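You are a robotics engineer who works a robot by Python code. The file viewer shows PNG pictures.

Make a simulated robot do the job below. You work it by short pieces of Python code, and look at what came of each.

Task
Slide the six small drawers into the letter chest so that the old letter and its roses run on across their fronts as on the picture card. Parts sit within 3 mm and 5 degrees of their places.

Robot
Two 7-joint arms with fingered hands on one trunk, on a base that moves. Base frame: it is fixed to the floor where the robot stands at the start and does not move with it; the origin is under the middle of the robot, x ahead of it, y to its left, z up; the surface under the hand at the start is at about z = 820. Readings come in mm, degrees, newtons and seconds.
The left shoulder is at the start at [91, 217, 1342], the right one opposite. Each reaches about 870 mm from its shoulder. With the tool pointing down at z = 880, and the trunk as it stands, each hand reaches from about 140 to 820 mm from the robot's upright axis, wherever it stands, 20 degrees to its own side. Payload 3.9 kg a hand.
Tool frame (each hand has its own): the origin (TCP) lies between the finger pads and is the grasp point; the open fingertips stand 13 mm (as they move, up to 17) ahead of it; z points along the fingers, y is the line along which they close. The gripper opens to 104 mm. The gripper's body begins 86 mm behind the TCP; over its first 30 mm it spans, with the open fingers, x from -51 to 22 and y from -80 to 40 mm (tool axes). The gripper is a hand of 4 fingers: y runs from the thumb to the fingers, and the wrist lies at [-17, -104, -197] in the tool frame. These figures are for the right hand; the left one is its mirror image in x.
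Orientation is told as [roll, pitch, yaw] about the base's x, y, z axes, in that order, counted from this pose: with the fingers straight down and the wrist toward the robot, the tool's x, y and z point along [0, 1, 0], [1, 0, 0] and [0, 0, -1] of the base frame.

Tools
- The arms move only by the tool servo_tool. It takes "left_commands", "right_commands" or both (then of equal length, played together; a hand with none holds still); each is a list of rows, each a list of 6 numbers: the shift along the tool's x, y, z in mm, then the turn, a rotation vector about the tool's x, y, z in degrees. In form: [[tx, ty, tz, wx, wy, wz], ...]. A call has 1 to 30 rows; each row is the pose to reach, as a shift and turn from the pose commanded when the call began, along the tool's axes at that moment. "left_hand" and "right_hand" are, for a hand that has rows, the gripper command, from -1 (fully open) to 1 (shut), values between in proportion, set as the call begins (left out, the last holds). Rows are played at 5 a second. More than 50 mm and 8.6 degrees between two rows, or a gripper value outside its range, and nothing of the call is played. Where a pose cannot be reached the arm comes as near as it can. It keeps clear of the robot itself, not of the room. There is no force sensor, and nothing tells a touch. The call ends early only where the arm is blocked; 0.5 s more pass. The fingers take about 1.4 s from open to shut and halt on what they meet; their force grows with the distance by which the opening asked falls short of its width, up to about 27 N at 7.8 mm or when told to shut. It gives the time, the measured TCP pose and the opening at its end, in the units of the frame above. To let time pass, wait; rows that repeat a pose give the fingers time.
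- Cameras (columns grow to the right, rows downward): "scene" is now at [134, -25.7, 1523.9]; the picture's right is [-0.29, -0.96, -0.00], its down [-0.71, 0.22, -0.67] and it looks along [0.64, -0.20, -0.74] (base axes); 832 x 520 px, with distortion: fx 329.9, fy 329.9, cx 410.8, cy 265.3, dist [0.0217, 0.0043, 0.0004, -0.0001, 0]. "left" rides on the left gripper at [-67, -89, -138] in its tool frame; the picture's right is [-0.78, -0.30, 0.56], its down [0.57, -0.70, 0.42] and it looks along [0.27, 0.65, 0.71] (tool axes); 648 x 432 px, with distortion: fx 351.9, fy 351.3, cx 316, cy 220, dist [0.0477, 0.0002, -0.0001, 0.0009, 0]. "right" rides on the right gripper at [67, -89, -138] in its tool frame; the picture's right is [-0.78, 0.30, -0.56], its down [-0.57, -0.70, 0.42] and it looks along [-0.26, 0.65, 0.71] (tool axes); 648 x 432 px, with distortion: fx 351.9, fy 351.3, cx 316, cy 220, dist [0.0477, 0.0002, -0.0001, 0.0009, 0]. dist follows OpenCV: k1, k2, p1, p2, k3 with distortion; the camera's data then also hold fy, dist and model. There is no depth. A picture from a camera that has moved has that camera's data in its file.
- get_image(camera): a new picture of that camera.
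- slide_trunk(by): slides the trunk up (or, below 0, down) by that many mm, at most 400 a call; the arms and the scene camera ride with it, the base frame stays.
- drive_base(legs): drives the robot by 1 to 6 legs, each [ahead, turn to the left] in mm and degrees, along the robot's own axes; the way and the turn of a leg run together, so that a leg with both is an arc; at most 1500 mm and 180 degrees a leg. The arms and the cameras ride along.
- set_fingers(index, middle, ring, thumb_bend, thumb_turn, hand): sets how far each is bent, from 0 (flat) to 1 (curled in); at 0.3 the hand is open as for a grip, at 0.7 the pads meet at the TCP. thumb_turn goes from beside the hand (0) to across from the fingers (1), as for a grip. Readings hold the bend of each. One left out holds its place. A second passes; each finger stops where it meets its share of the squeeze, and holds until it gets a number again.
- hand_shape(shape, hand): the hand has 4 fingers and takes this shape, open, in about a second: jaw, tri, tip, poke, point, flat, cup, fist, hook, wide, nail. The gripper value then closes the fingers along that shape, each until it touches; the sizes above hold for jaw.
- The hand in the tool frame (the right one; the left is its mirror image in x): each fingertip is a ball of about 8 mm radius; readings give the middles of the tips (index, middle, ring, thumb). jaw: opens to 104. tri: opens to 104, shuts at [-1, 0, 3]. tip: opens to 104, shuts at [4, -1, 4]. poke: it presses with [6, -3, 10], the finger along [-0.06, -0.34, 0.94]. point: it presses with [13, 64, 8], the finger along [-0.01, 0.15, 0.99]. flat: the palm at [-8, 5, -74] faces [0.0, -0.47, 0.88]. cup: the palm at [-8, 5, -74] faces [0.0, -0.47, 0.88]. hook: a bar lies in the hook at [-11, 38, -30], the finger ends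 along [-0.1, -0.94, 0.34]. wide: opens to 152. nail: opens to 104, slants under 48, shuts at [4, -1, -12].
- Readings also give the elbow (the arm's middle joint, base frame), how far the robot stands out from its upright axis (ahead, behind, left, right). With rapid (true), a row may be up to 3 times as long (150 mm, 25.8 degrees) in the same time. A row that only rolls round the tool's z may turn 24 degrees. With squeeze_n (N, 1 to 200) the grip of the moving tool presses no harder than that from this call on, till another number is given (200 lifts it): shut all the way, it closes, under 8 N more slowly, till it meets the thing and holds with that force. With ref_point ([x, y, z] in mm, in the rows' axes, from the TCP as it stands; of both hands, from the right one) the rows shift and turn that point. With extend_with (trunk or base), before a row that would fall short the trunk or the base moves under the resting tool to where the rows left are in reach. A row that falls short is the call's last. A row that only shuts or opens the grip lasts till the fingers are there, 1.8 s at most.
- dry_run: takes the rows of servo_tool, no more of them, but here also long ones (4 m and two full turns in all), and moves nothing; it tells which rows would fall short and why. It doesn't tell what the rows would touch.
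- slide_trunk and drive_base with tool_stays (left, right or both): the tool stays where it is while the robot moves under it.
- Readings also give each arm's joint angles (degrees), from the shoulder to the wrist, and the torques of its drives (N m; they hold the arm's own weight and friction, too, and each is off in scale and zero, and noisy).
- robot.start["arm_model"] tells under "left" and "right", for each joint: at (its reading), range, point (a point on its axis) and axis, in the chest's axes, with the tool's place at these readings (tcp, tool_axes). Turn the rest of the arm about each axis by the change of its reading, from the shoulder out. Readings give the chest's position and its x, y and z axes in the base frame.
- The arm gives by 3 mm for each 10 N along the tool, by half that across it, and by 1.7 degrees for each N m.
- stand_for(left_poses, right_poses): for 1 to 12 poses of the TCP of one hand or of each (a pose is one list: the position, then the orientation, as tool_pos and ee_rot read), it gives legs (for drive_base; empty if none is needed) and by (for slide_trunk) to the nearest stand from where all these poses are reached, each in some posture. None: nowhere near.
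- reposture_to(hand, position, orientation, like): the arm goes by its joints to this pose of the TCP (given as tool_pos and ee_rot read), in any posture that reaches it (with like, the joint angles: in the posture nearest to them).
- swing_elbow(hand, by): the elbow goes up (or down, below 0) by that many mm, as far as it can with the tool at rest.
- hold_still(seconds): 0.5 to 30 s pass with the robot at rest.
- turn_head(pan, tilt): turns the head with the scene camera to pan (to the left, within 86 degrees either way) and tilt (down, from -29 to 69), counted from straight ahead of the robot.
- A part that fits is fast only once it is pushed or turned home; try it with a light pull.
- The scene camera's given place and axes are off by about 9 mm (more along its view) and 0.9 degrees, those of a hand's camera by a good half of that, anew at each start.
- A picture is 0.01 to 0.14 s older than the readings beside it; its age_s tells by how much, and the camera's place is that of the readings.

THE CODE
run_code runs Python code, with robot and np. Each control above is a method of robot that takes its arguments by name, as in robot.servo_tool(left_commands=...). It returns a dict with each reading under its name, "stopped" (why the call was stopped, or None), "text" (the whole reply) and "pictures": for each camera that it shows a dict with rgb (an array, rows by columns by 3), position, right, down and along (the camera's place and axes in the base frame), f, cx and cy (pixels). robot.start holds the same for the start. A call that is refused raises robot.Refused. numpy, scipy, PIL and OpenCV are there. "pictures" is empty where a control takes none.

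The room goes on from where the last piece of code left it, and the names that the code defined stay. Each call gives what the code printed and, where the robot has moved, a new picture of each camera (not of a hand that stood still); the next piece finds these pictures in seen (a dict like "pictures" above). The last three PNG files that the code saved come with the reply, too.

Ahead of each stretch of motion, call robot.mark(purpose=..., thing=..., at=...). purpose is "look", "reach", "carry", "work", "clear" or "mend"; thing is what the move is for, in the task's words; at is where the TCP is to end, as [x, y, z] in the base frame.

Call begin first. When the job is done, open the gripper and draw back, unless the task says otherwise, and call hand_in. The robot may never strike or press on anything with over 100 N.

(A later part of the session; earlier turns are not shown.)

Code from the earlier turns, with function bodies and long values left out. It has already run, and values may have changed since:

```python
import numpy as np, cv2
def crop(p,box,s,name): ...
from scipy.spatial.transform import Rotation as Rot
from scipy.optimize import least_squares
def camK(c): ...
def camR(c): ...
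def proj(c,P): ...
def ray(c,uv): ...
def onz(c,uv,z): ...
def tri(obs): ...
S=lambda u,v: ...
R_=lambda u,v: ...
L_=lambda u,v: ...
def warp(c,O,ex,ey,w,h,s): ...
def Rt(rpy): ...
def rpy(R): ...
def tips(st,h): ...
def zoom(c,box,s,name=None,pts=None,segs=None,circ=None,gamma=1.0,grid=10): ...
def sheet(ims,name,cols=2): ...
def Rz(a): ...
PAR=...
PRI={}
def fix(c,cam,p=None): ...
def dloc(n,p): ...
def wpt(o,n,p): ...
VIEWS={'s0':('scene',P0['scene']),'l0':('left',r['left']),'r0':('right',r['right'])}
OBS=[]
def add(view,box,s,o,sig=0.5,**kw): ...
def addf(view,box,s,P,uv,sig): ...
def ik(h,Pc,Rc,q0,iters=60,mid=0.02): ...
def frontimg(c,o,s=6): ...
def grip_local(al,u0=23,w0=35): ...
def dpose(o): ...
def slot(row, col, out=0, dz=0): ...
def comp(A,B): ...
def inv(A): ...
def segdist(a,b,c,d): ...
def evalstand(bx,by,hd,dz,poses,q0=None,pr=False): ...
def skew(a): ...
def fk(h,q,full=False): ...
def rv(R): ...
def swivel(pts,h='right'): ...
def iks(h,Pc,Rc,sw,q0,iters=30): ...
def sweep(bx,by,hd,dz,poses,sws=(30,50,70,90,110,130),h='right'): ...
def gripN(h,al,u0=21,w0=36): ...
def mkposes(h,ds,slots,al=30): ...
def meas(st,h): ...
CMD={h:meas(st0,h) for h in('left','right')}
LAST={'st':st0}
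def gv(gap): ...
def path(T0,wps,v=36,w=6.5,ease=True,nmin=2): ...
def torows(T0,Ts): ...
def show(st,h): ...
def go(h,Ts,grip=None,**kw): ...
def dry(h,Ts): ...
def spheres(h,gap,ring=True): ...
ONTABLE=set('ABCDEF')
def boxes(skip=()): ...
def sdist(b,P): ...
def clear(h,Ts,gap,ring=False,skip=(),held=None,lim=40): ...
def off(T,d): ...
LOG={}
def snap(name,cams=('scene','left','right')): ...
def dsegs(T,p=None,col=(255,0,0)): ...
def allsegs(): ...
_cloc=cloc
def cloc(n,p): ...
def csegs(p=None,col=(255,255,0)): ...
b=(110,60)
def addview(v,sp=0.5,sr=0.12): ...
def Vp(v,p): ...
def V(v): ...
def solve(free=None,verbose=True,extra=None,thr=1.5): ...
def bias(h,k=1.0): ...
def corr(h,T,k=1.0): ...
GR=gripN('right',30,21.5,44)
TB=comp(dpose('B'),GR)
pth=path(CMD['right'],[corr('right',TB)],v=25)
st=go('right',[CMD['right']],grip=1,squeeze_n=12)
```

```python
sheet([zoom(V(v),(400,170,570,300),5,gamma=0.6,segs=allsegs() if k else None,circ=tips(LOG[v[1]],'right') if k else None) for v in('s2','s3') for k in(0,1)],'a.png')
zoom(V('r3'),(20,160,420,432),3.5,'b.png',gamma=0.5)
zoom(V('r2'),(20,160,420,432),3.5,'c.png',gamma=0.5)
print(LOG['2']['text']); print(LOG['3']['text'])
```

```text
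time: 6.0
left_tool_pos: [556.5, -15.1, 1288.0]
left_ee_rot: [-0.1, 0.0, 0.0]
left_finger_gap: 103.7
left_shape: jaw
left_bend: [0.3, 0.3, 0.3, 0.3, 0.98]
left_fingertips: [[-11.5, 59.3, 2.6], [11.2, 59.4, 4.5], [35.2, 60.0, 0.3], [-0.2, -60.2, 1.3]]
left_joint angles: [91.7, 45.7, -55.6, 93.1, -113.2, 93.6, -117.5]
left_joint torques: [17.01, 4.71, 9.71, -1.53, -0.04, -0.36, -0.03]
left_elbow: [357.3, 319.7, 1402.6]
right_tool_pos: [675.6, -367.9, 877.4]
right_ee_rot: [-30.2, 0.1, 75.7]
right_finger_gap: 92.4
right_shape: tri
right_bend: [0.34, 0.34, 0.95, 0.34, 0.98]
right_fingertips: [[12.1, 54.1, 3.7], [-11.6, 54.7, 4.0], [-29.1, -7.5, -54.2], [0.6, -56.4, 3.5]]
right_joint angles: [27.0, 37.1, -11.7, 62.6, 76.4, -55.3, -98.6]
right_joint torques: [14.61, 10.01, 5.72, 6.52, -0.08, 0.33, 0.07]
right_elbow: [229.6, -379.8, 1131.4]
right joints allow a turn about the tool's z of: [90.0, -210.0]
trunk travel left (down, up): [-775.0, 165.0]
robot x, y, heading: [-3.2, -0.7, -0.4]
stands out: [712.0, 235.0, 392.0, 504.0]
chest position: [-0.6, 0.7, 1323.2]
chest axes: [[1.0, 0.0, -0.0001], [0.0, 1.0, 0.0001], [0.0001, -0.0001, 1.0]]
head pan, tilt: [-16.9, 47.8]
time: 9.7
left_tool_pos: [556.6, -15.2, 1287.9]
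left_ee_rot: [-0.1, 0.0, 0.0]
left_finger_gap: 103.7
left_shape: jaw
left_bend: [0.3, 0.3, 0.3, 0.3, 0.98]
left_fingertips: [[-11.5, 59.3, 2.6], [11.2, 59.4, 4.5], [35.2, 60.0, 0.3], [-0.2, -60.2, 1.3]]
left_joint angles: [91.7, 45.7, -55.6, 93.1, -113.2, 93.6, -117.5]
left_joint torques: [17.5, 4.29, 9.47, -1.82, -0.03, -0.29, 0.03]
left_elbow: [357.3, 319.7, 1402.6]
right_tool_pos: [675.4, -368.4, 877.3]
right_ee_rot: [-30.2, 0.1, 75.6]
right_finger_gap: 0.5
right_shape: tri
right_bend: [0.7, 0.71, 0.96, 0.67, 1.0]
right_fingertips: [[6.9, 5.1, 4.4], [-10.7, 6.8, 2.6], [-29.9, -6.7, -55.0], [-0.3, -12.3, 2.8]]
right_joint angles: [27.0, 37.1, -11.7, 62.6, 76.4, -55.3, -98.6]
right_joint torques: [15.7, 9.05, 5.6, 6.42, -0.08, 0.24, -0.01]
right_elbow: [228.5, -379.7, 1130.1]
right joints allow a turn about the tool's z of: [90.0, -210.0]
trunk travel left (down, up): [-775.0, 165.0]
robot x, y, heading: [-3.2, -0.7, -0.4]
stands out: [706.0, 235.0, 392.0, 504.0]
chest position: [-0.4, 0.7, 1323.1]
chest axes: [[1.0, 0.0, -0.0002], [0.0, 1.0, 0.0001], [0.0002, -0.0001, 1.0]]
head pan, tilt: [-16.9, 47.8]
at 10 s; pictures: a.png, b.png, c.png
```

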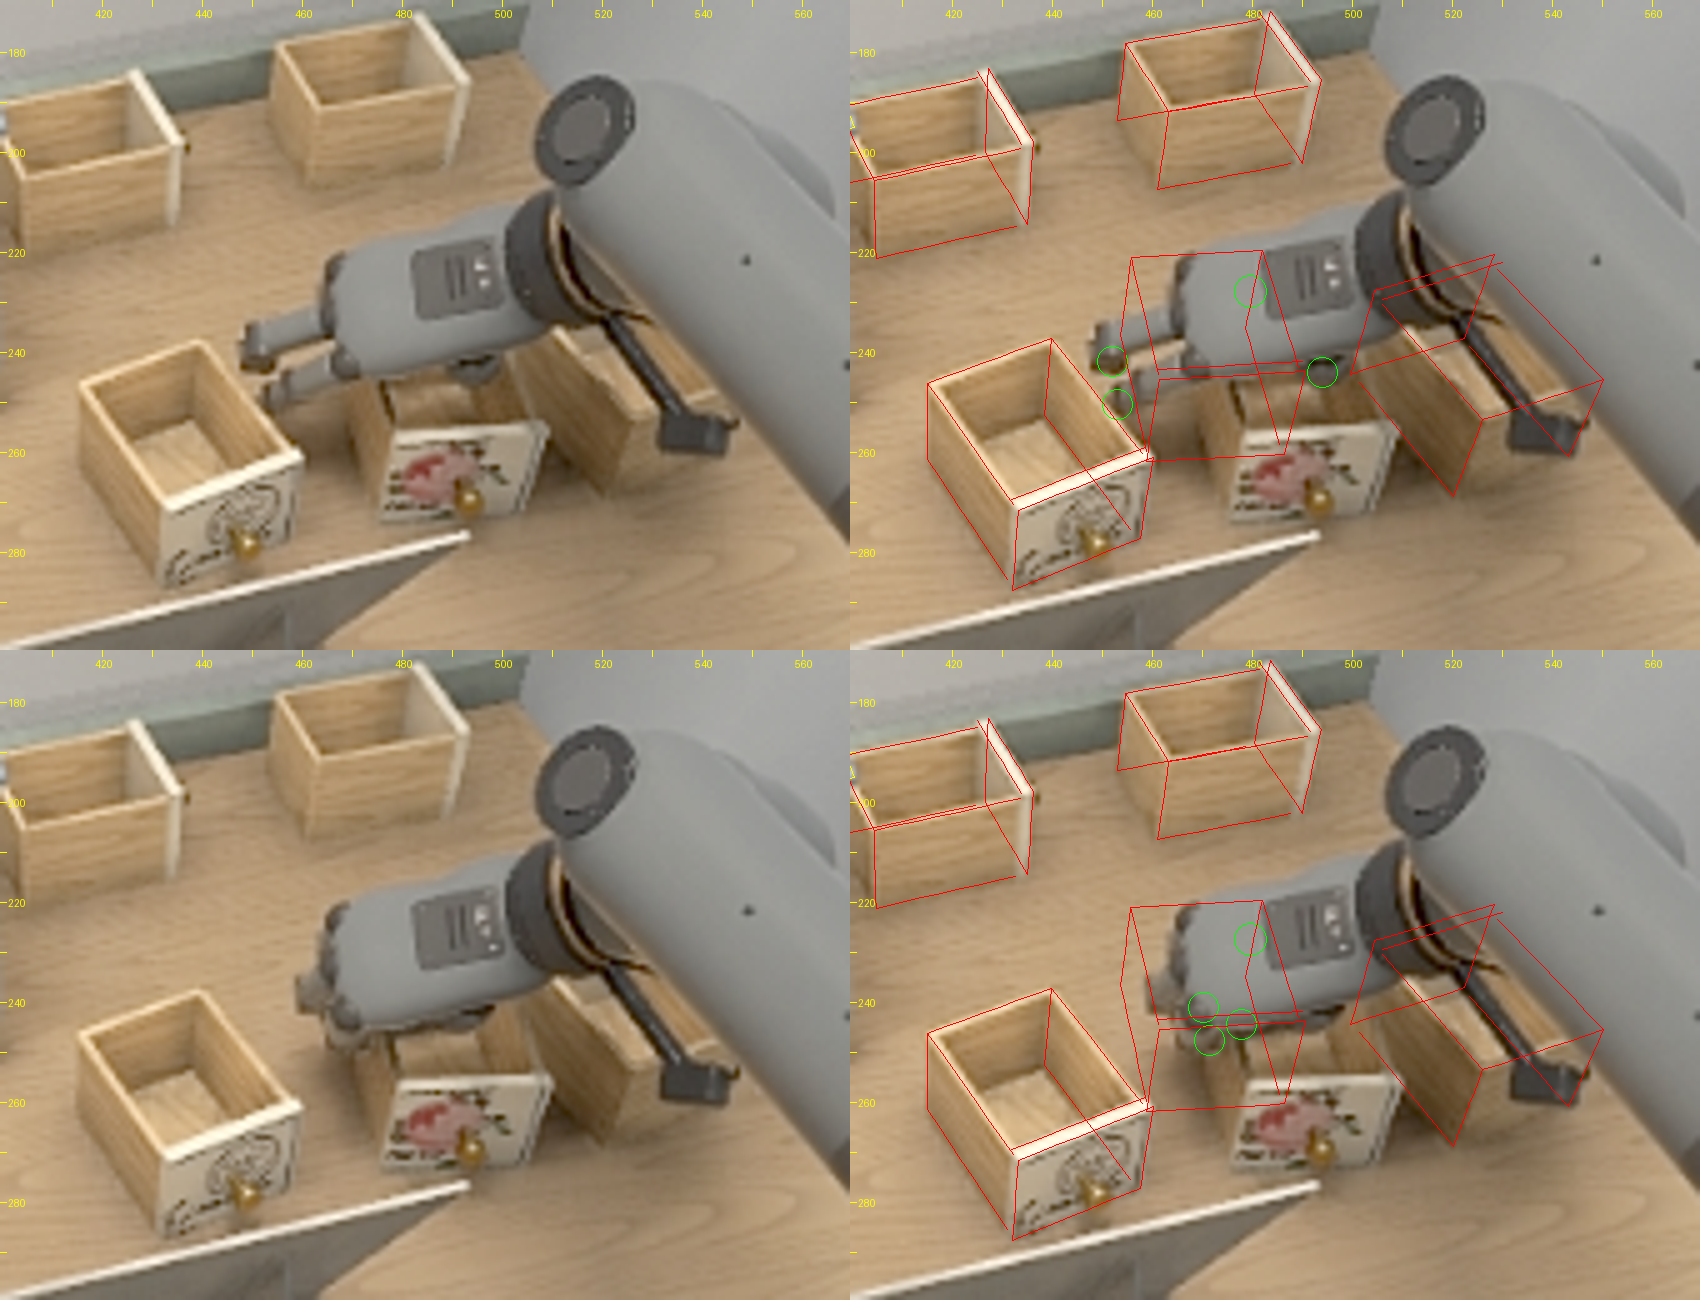

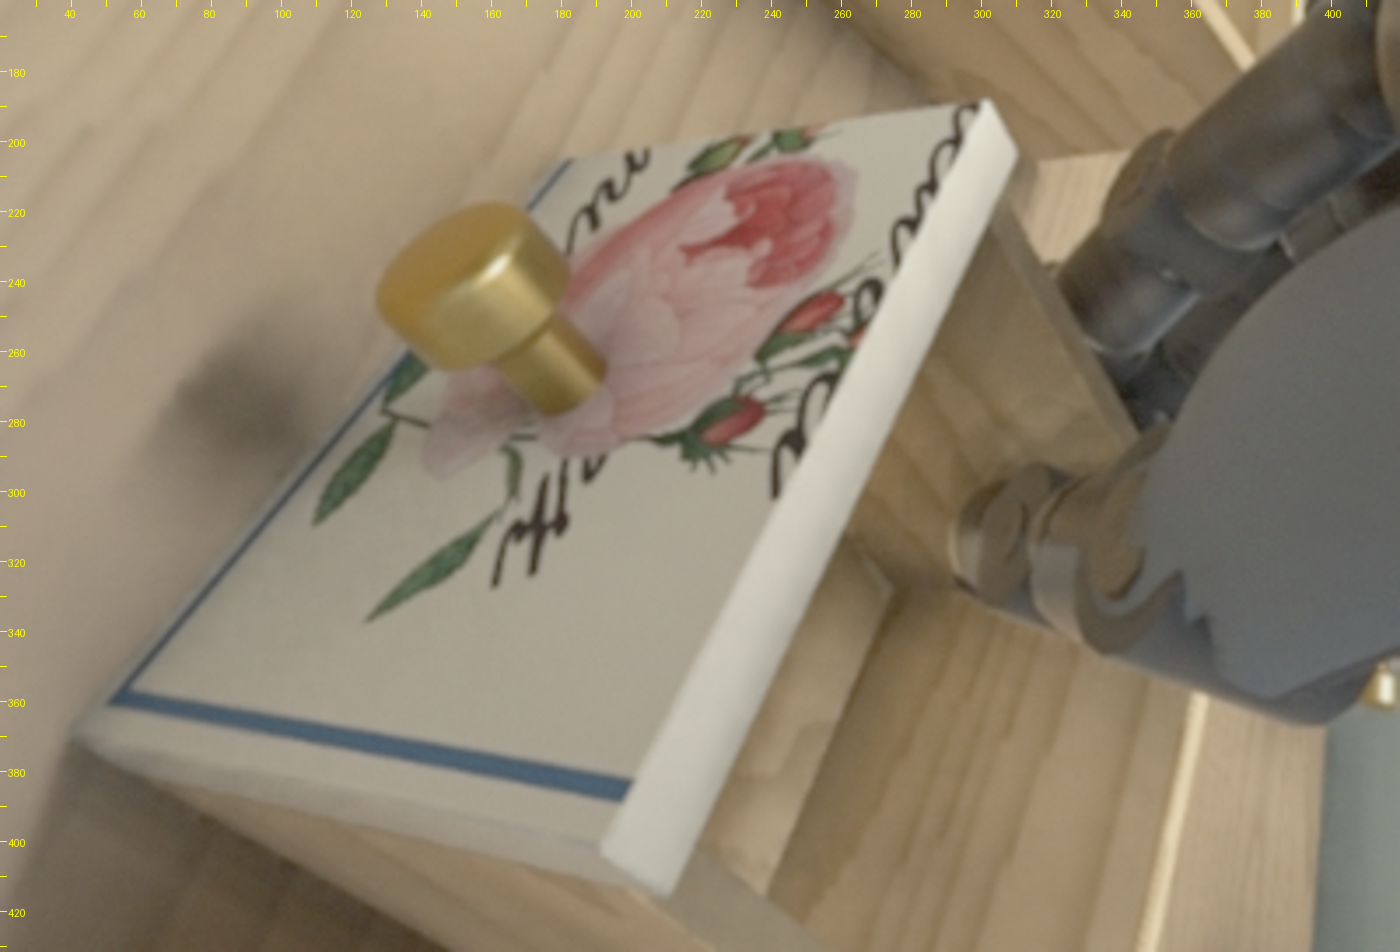

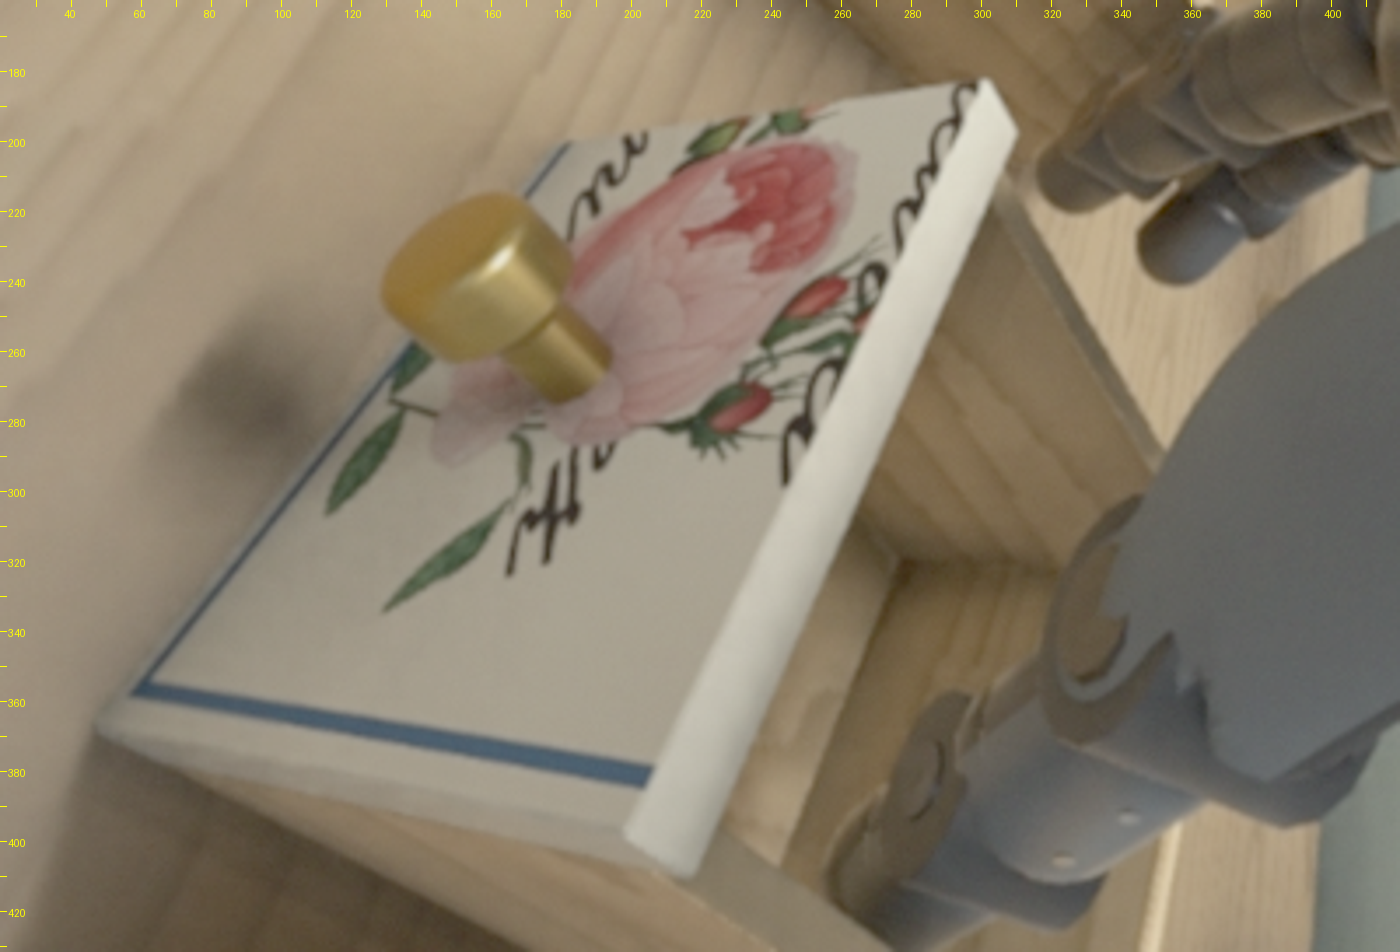

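```python
def px(box,s,**kw): return {n:np.array([box[0]+u/s-0.5,box[1]+v/s-0.5]) for n,(u,v) in kw.items()}
def fitdrawer(obs,T0,planar=False,prior=(30,10),pr=True):
    # obs: list of (view, dict name->uv)
    def mk(x):
        if planar: return T0[0]+np.array([x[0],x[1],0]),Rz(x[2])@T0[1]
        return T0[0]+x[:3],Rot.from_rotvec(np.radians(x[3:])).as_matrix()@T0[1]
    def res(x):
        T=mk(x); o=[]
        for v,d in obs:
            o.append(((proj(V(v),[T[0]+T[1]@dloc(n,PAR) for n in d])-np.array(list(d.values())))/0.6).ravel())
        o.append(x/(np.array([prior[0]]*2+[prior[1]]) if planar else np.array([prior[0]]*3+[prior[1]]*3)))
        return np.concatenate(o)
    so=least_squares(res,np.zeros(3 if planar else 6),loss='soft_l1',f_scale=2); T=mk(so.x)
    if pr: print('fit',T[0],Rot.from_matrix(T[1]).as_euler('xyz',degrees=True),'sd',np.sqrt(np.diag(np.linalg.inv(so.jac.T@so.jac))),'\n  res',np.round(so.fun[:-len(so.x)]*0.6,1))
    return T
KN=dict(u=20,r=8,w=32,hl=8)
def ksegs(T,col=(0,255,255)):
    S=[]; a=np.linspace(0,2*np.pi,17)
    for u,r_ in((-KN['u'],KN['r']),(-KN['u']+KN['hl'],KN['r']),(0,4)):
        Q=[T[0]+T[1]@np.array([u,r_*np.cos(t),KN['w']+r_*np.sin(t)]) for t in a]; S+=[(Q[i],Q[i+1],col) for i in range(16)]
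    return S
d3=px((20,160),3.5,fTL=(987,98),gTL=(1020,153),fTR=(600,850),gTR=(668,897),fBR=(70,736),fBL=(566,160))
T6=fitdrawer([('r3',d3)],dpose('B'),prior=(100,20)); T3=fitdrawer([('r3',d3)],dpose('B'),planar=True,prior=(100,20))
zoom(V('r3'),(20,160,420,432),3.5,'b.png',gamma=0.5,segs=dsegs(T3)+ksegs(T3))
zoom(V('s3'),(400,170,570,300),7,'a.png',gamma=0.6,segs=dsegs(T3)+ksegs(T3))
```

```text
fit [ 603.282 -389.004  835.028] [ -0.177   0.081 -15.072] sd [0.195 0.145 0.251 0.14  0.204 0.192] 
  res [ 1.   0.5 -0.7 -0.4  0.5 -0.  -0.8 -0.2  0.1  0.4  0.  -0.3]
fit [ 603.743 -388.845  834.505] [  0.      0.    -14.799] sd [0.119 0.069 0.165] 
  res [ 0.3  0.7 -1.3 -0.3 -0.1  0.1 -1.3 -0.3  1.4  0.2  0.  -0.2]
at 10 s; pictures: b.png, a.png
```

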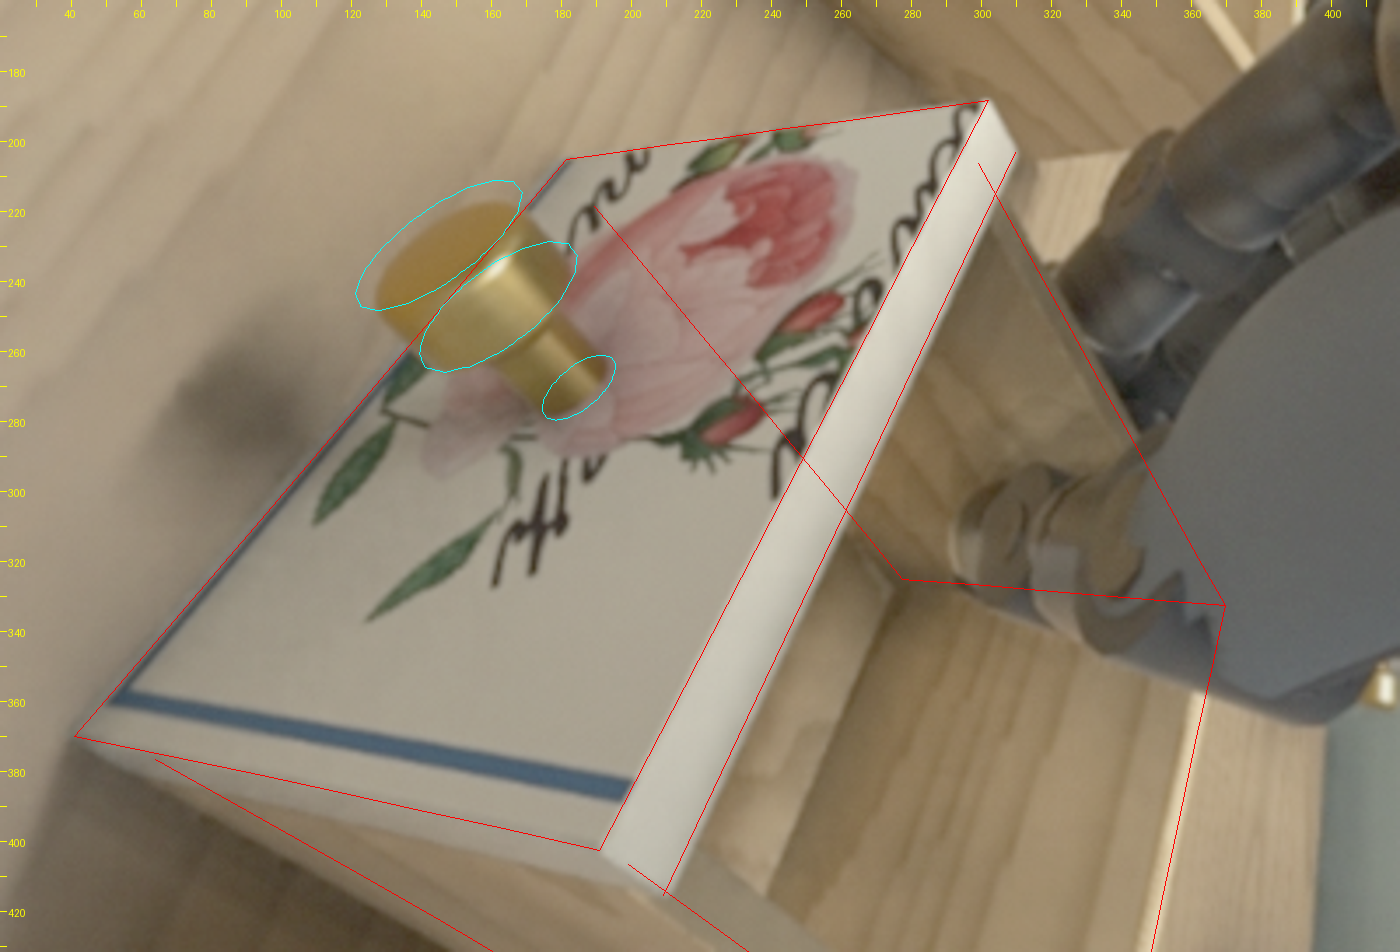

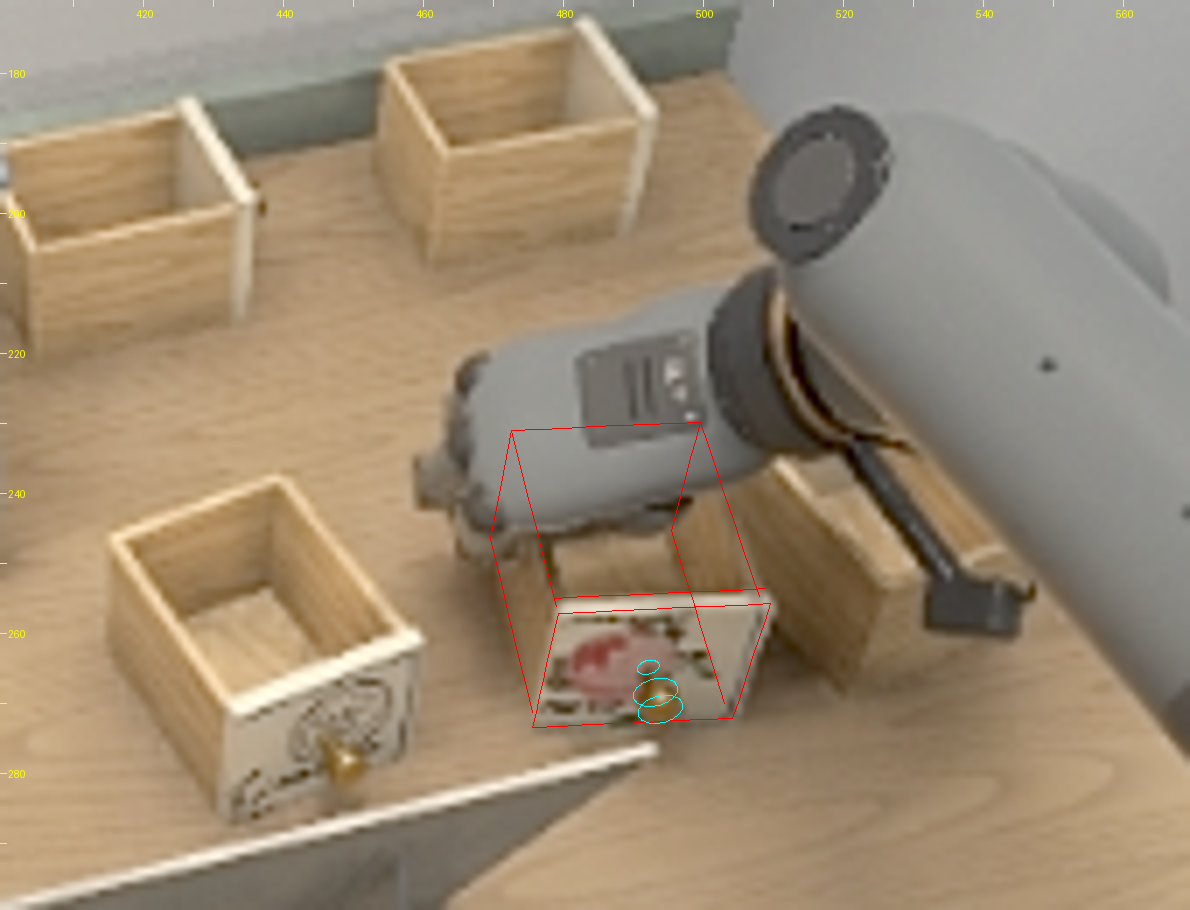

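```python
KN.update(u=18.2,r=7.7,hl=7)
PAR['Bx0'],PAR['By0'],PAR['Bth0']=PAR['Bx'],PAR['By'],PAR['Bth']
# keep the old observations under a new name
OBS[:]=[(v,'G' if o=='B' else o,n,uv,s) for v,o,n,uv,s in OBS]
PAR['Gx'],PAR['Gy'],PAR['Gth']=PAR.pop('Bx0'),PAR.pop('By0'),PAR.pop('Bth0')
PAR['Bx'],PAR['By'],PAR['Bth']=603.6,-388.9,-14.9
for n,uv in d3.items(): OBS.append(('r3','B',n,uv,1.0))
addview('r3')
TB=comp(dpose('B'),GR); TBc=corr('right',TB)
c0=CMD['right']
wps=[off(c0,[0,0,28]),off(((c0[0]+TBc[0])/2,TBc[1]),[0,0,46]),off(TBc,[-2,0,34]),TBc]
pth=path(c0,wps,v=22)
clear('right',pth,90); print(len(pth))
robot.mark(purpose='mend',thing='drawer with the pink rose',at=[float(a) for a in TB[0]])
st=go('right',[c0],grip=gv(60))
print('in drawer frame',(tips(st,'right')-dpose('B')[0])@dpose('B')[1])
st=go('right',pth,grip=gv(92))
snap('4',('scene','right'))
print('in drawer frame',(tips(st,'right')-dpose('B')[0])@dpose('B')[1])
zoom(V('r4'),(0,0,648,432),2,'a.png',gamma=0.6,segs=allsegs(),circ=tips(st,'right'))
```

```text
clearance {'table': (26.5, 'idx', 8), 'B': (-24.2, 'th', 0), 'Bknob': (33.5, 'idx', 8), 'A': (11.8, 'idx', 0), 'C': (12.8, 'th', 8)}
9
t=11.4 stopped=None pos=[ 675.6 -368.3  877.4] rpy=[-30.2, 0.1, 75.6] err=[0.09  0.492 0.714] roterr=[-0.072  0.121 -0.337] gap=60.7
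  q=[27.0, 37.1, -11.7, 62.6, 76.3, -55.3, -98.6] elbow=[228.5, -379.7, 1130.1] chest=[-0.4, 0.7, 1323.2] tips=[[9.8, 38.0, 3.5], [-10.8, 38.0, 3.2], [-30.0, -8.1, -54.3], [0.5, -38.9, 3.6]]
in drawer frame [[ 57.242  76.347  34.874]
 [ 74.894  76.52   45.496]
 [ 62.966  30.417 104.93 ]
 [ 66.     -0.471  39.6  ]]
t=13.6 stopped=None pos=[ 625.2 -394.2  877.6] rpy=[-30.2, 0.1, 75.7] err=[ 0.713  0.621 -0.291] roterr=[-0.219 -0.048  0.263] gap=91.6
  q=[16.1, 41.2, -7.6, 74.5, 77.7, -56.4, -97.3] elbow=[177.6, -407.8, 1119.1] chest=[-0.8, 0.5, 1323.2] tips=[[11.5, 54.0, 3.7], [-11.0, 54.4, 3.8], [-30.0, -8.1, -54.3], [-0.2, -55.4, 3.0]]
in drawer frame [[ 13.594  54.329  34.018]
 [ 33.085  54.953  45.249]
 [ 20.935  -7.574 105.13 ]
 [ 24.499 -54.951  40.699]]
at 14 s; pictures: scene, right, a.png
```

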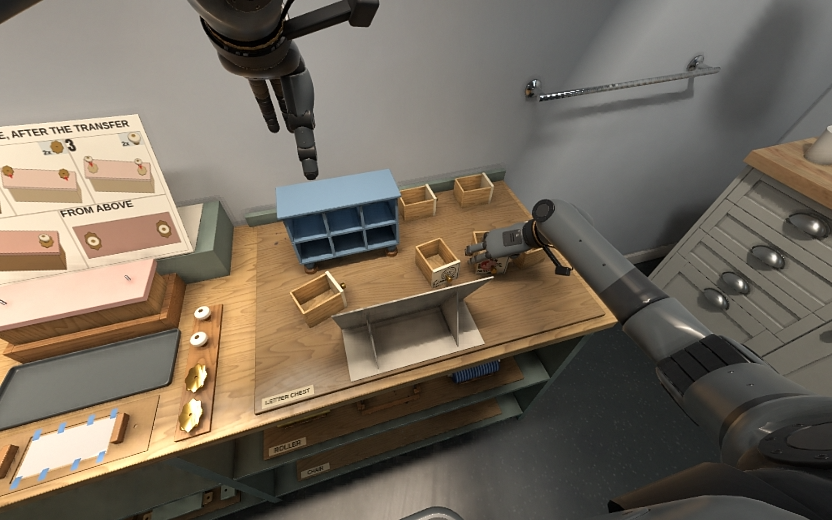

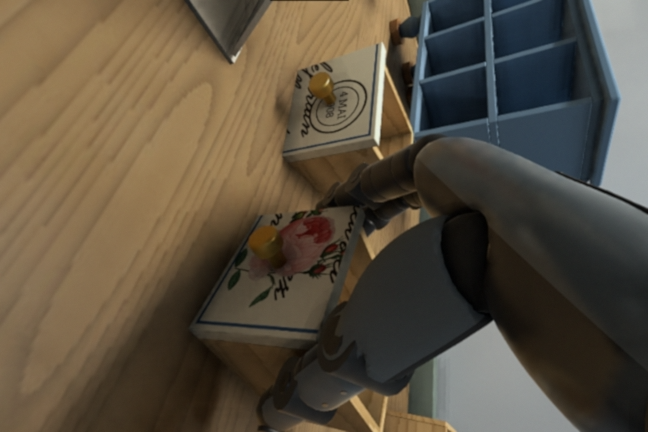

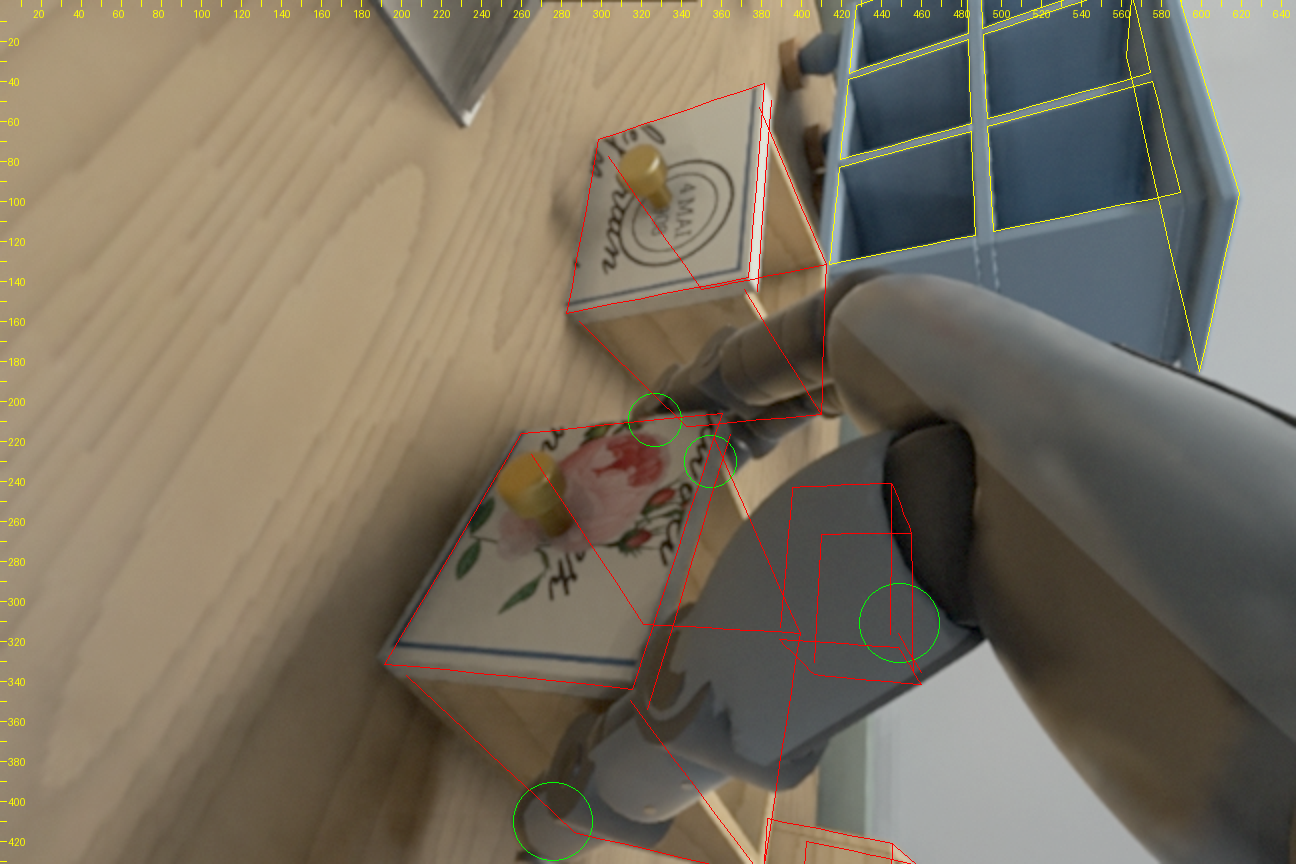

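```python
robot.mark(purpose='reach',thing='drawer with the pink rose',at=[float(a) for a in TB[0]])
st=go('right',[CMD['right']],grip=1,squeeze_n=12)
snap('5',('scene','right'))
print('in drawer frame',(tips(st,'right')-dpose('B')[0])@dpose('B')[1], st['right_bend'])
zoom(V('r5'),(170,180,420,432),5,'a.png',gamma=0.5)
zoom(V('r5'),(170,180,420,432),3,'b.png',gamma=0.5,segs=allsegs(),circ=tips(st,'right'))
```

```text
t=14.3 stopped=None pos=[ 625.4 -394.2  877.3] rpy=[-30.2, 0.1, 75.6] err=[ 0.913  0.621 -0.591] roterr=[-0.219 -0.048  0.163] gap=84.0
  q=[16.1, 41.2, -7.6, 74.5, 77.7, -56.4, -97.3] elbow=[177.6, -407.8, 1119.1] chest=[-0.5, 0.6, 1323.2] tips=[[11.0, 46.0, 3.9], [-10.6, 45.7, 4.3], [-30.0, -8.1, -54.3], [-0.2, -55.4, 3.0]]
in drawer frame [[ 14.484  46.4    33.811]
 [ 33.355  46.284  44.331]
 [ 21.114  -7.52  104.83 ]
 [ 24.595 -54.904  40.399]] [0.4, 0.41, 0.95, 0.35, 0.98]
at 14 s; pictures: scene, right, a.png, b.png
```

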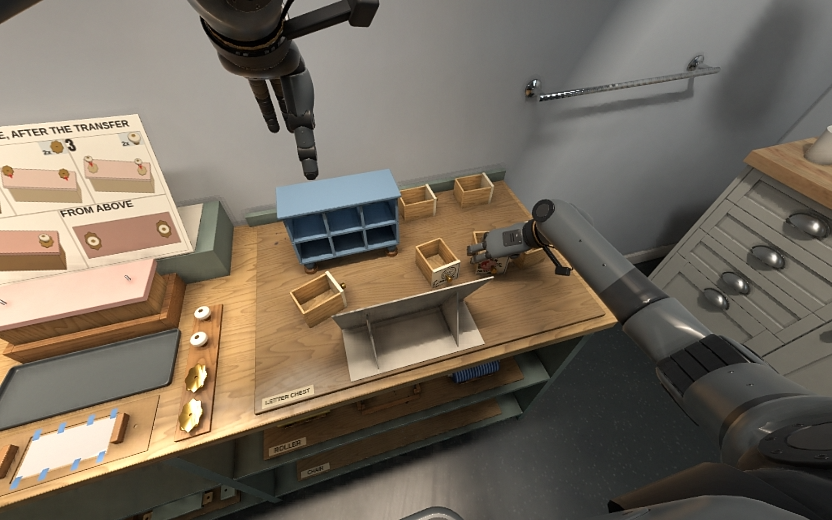

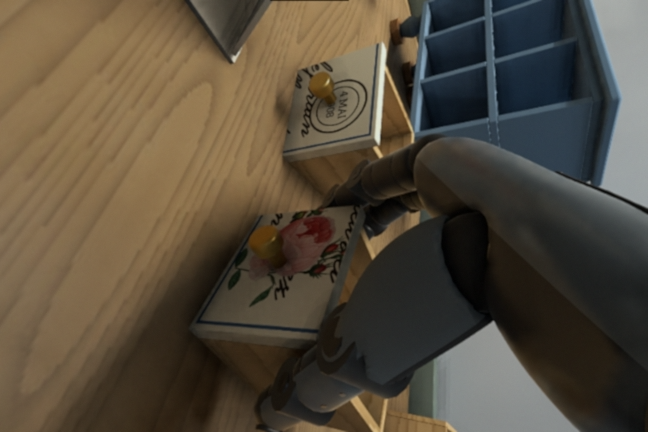

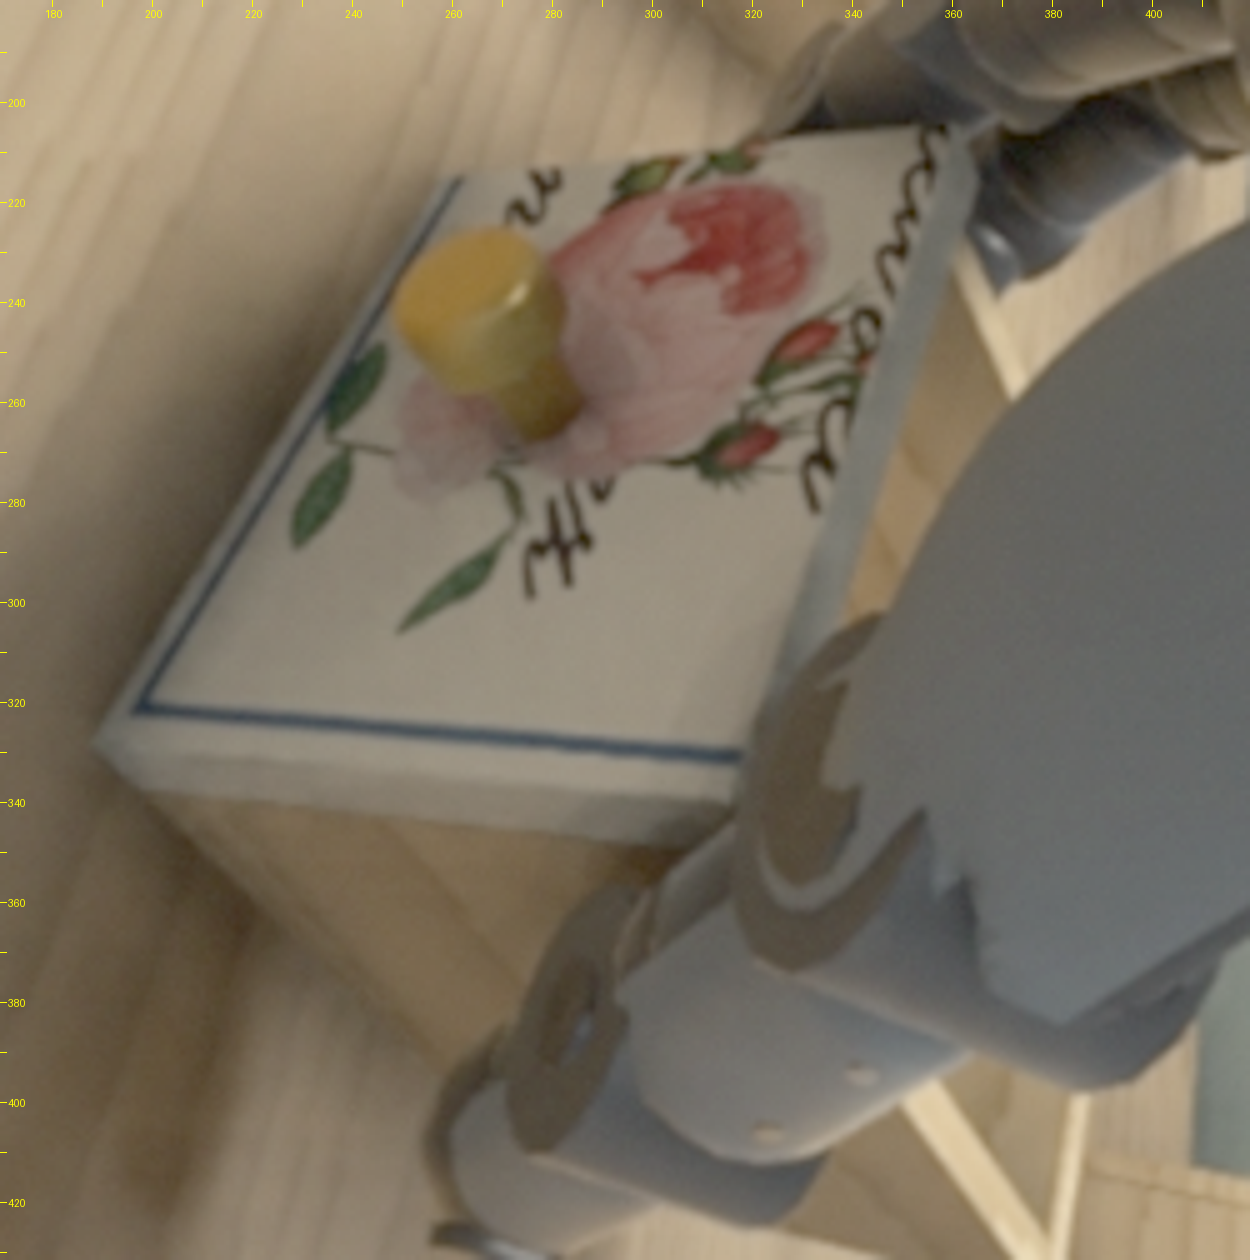

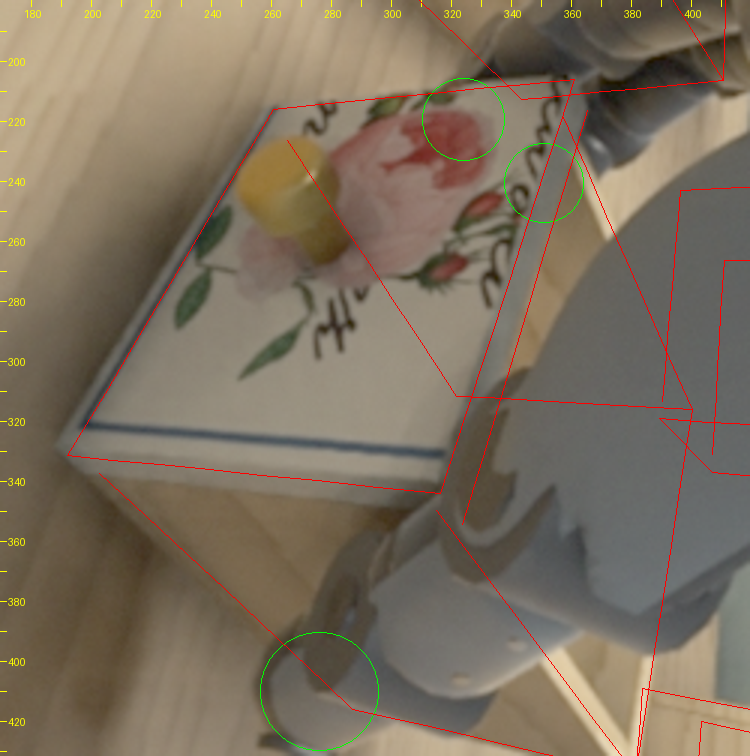

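```python
M=meas(st,'right'); c=V('r5')
def intool(c,M,uv,X):
    d=M[1].T@ray(c,uv); o=M[1].T@(c['position']-M[0]); return o+d*(X-o[0])/d[0]
for n,uv,X in(('mcp',(331,338),13),('mcp top',(346,302),13),('mcp bot',(328,373),13),('ip',(284,383),10),('ip top',(294,357),10),('ip bot',(276,410),10),('cmc',(465,255),10)):
    print(n,intool(c,M,uv,X))
d5=px((170,180),5,fTL=(953,122),gTL=(979,178),fBR=(91,743),fBL=(445,177))
d5['gBR']=px((170,180),5,a=(147,788))['a']
T5=fitdrawer([('r5',d5)],dpose('B'),planar=True)
for n in('fTR','gTR','fTL','gTL','bTR'): print(n,M[1].T@(T5[0]+T5[1]@dloc(n,PAR)-M[0]))
o=robot.get_image(camera='right'); print(o['time'] if 'time' in o else o.keys())
```

```text
mcp [ 13.    -40.94  -44.869]
mcp top [ 13.    -28.103 -47.816]
mcp bot [ 13.    -52.878 -48.736]
ip [ 10.    -51.269 -16.747]
ip top [ 10.    -41.581 -17.455]
ip bot [ 10.    -60.476 -17.841]
cmc [ 10.    -25.438 -92.69 ]
fit [ 601.668 -388.446  834.505] [  0.      0.    -16.003] sd [0.255 0.162 0.282] 
  res [ 0.2  0.2 -0.7 -0.3  0.7  0.2  1.  -0.3 -1.2  0.1]
fTR [ 11.44  -38.214 -30.992]
gTR [  5.147 -38.418 -27.328]
fTL [  9.542  37.483 -30.04 ]
gTL [  3.249  37.28  -26.377]
bTR [-71.261 -39.648  22.021]
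dict_keys(['stopped', 'text', 'taken', 'pictures'])
at 14 s; pictures: none, as the robot has not moved
```

```python
HELD=comp(inv(meas(st,'right')),T5)
robot.mark(purpose='carry',thing='drawer with the pink rose',at=[float(a) for a in comp(slot(0,2,46),inv(HELD))[0]])
st=go('right',path(CMD['right'],[off(CMD['right'],[0,0,18])],v=12))
snap('6',('scene','right'))
Th=comp(meas(st,'right'),HELD)
zoom(V('r6'),(170,180,420,432),5,'a.png',gamma=0.5,segs=dsegs(Th),circ=tips(st,'right'))
```

```text
t=15.8 stopped=None pos=[ 624.3 -394.1  895.4] rpy=[-30.2, 0.1, 75.6] err=[-0.187  0.721 -0.491] roterr=[-0.219 -0.048  0.163] gap=77.9
  q=[15.6, 42.5, -7.0, 77.4, 77.4, -57.7, -94.8] elbow=[173.7, -409.3, 1123.0] chest=[-0.3, 0.6, 1323.1] tips=[[10.6, 42.0, 5.0], [-11.1, 41.4, 4.4], [-30.3, -7.7, -62.9], [0.2, -46.9, 3.9]]
at 16 s; pictures: scene, right, a.png
```

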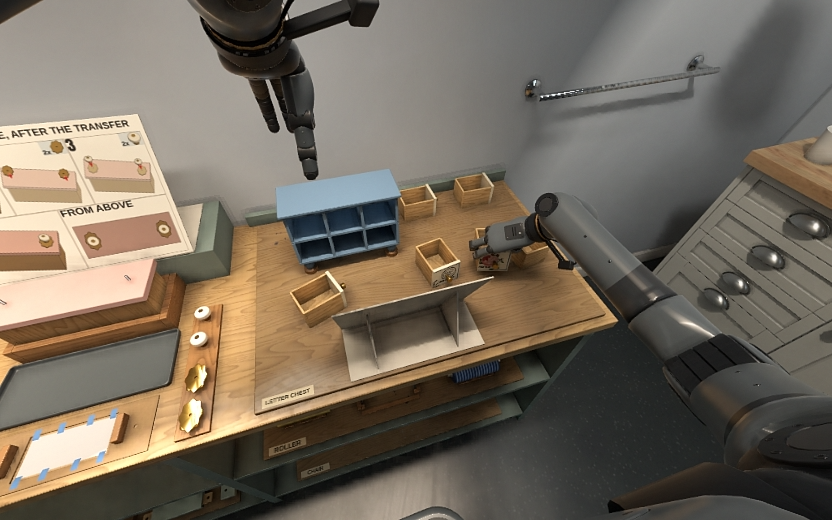

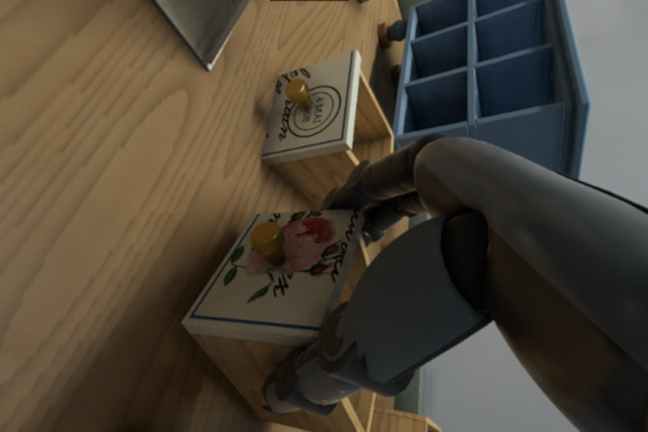

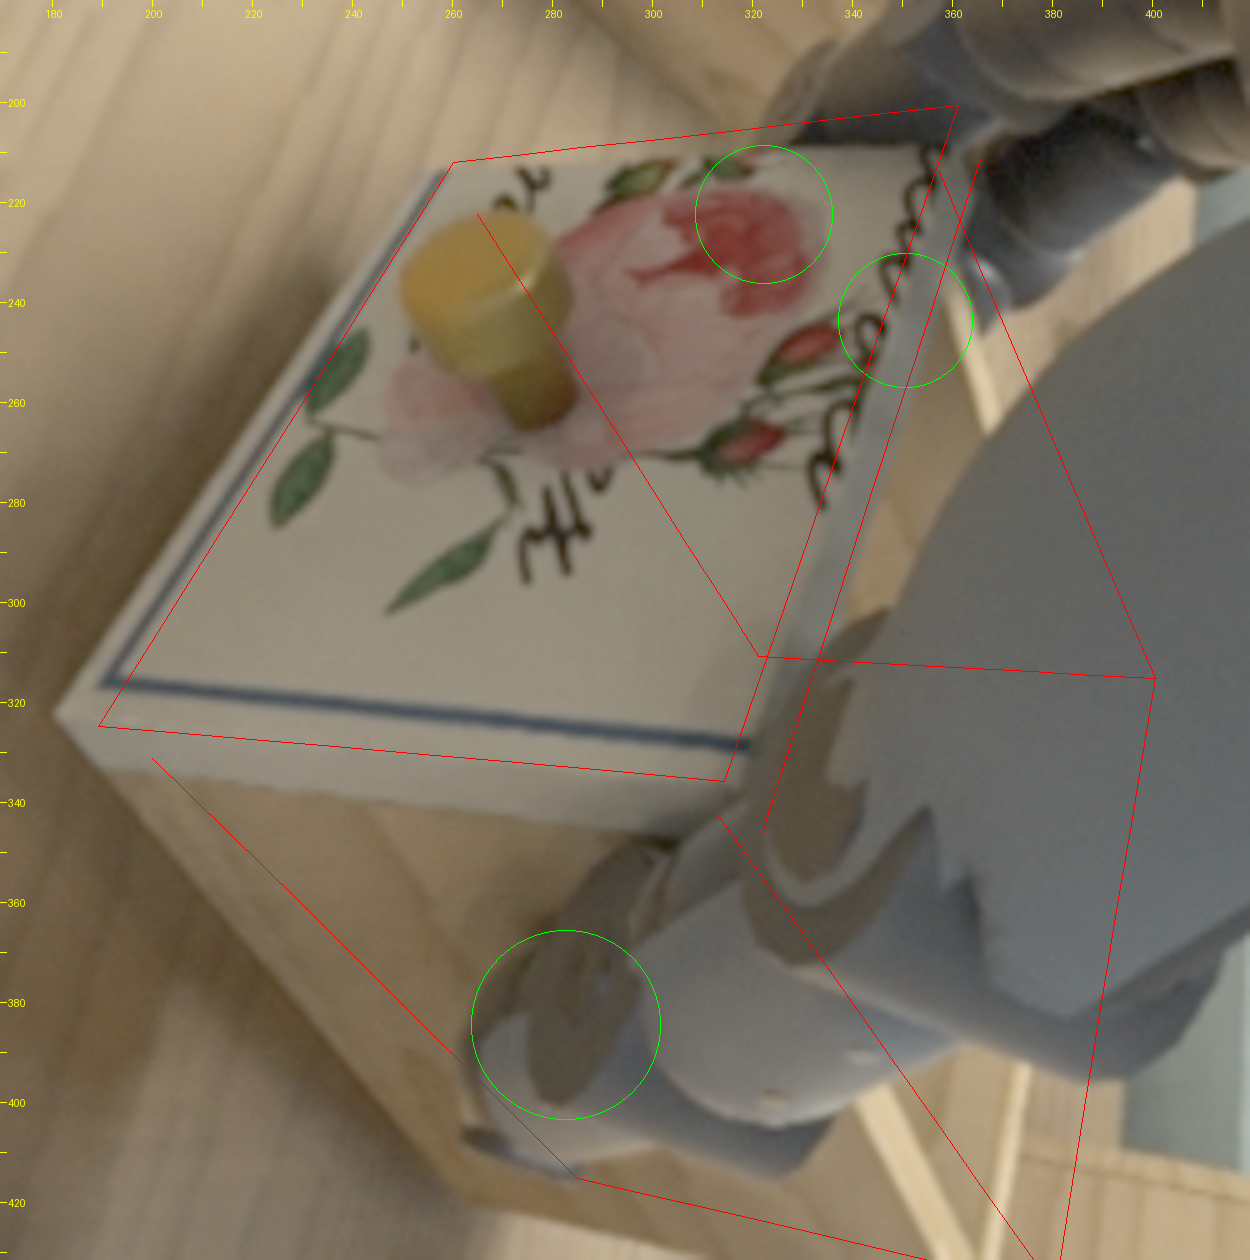

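```python
d6=px((170,180),5,fTL=(947,143),gTL=(967,195),fBL=(440,170),fBR=(55,715),gBR=(107,766),bBR=(467,1200))
T6=fitdrawer([('r6',d6)],Th,prior=(10,10))
HELD=comp(inv(meas(st,'right')),T6)
print((tips(st,'right')-T6[0])@T6[1])
zoom(V('r6'),(170,180,420,432),5,'a.png',gamma=0.5,segs=dsegs(T6)+ksegs(T6))
zoom(V('s6'),(455,210,535,290),10,'b.png',gamma=0.6,segs=dsegs(T6))
```

```text
fit [ 597.223 -389.224  851.75 ] [ -2.017   5.749 -18.642] sd [0.591 0.226 0.458 0.411 0.654 0.213] 
  res [ 0.8  0.5 -0.4  0.9 -2.6 -0.9  1.  -0.1 -1.3 -0.5  1.3  0.2]
[[ 13.996  44.134  37.081]
 [ 31.203  44.454  50.326]
 [ 10.879  -7.969 114.727]
 [ 28.273 -44.108  41.785]]
at 16 s; pictures: a.png, b.png
```

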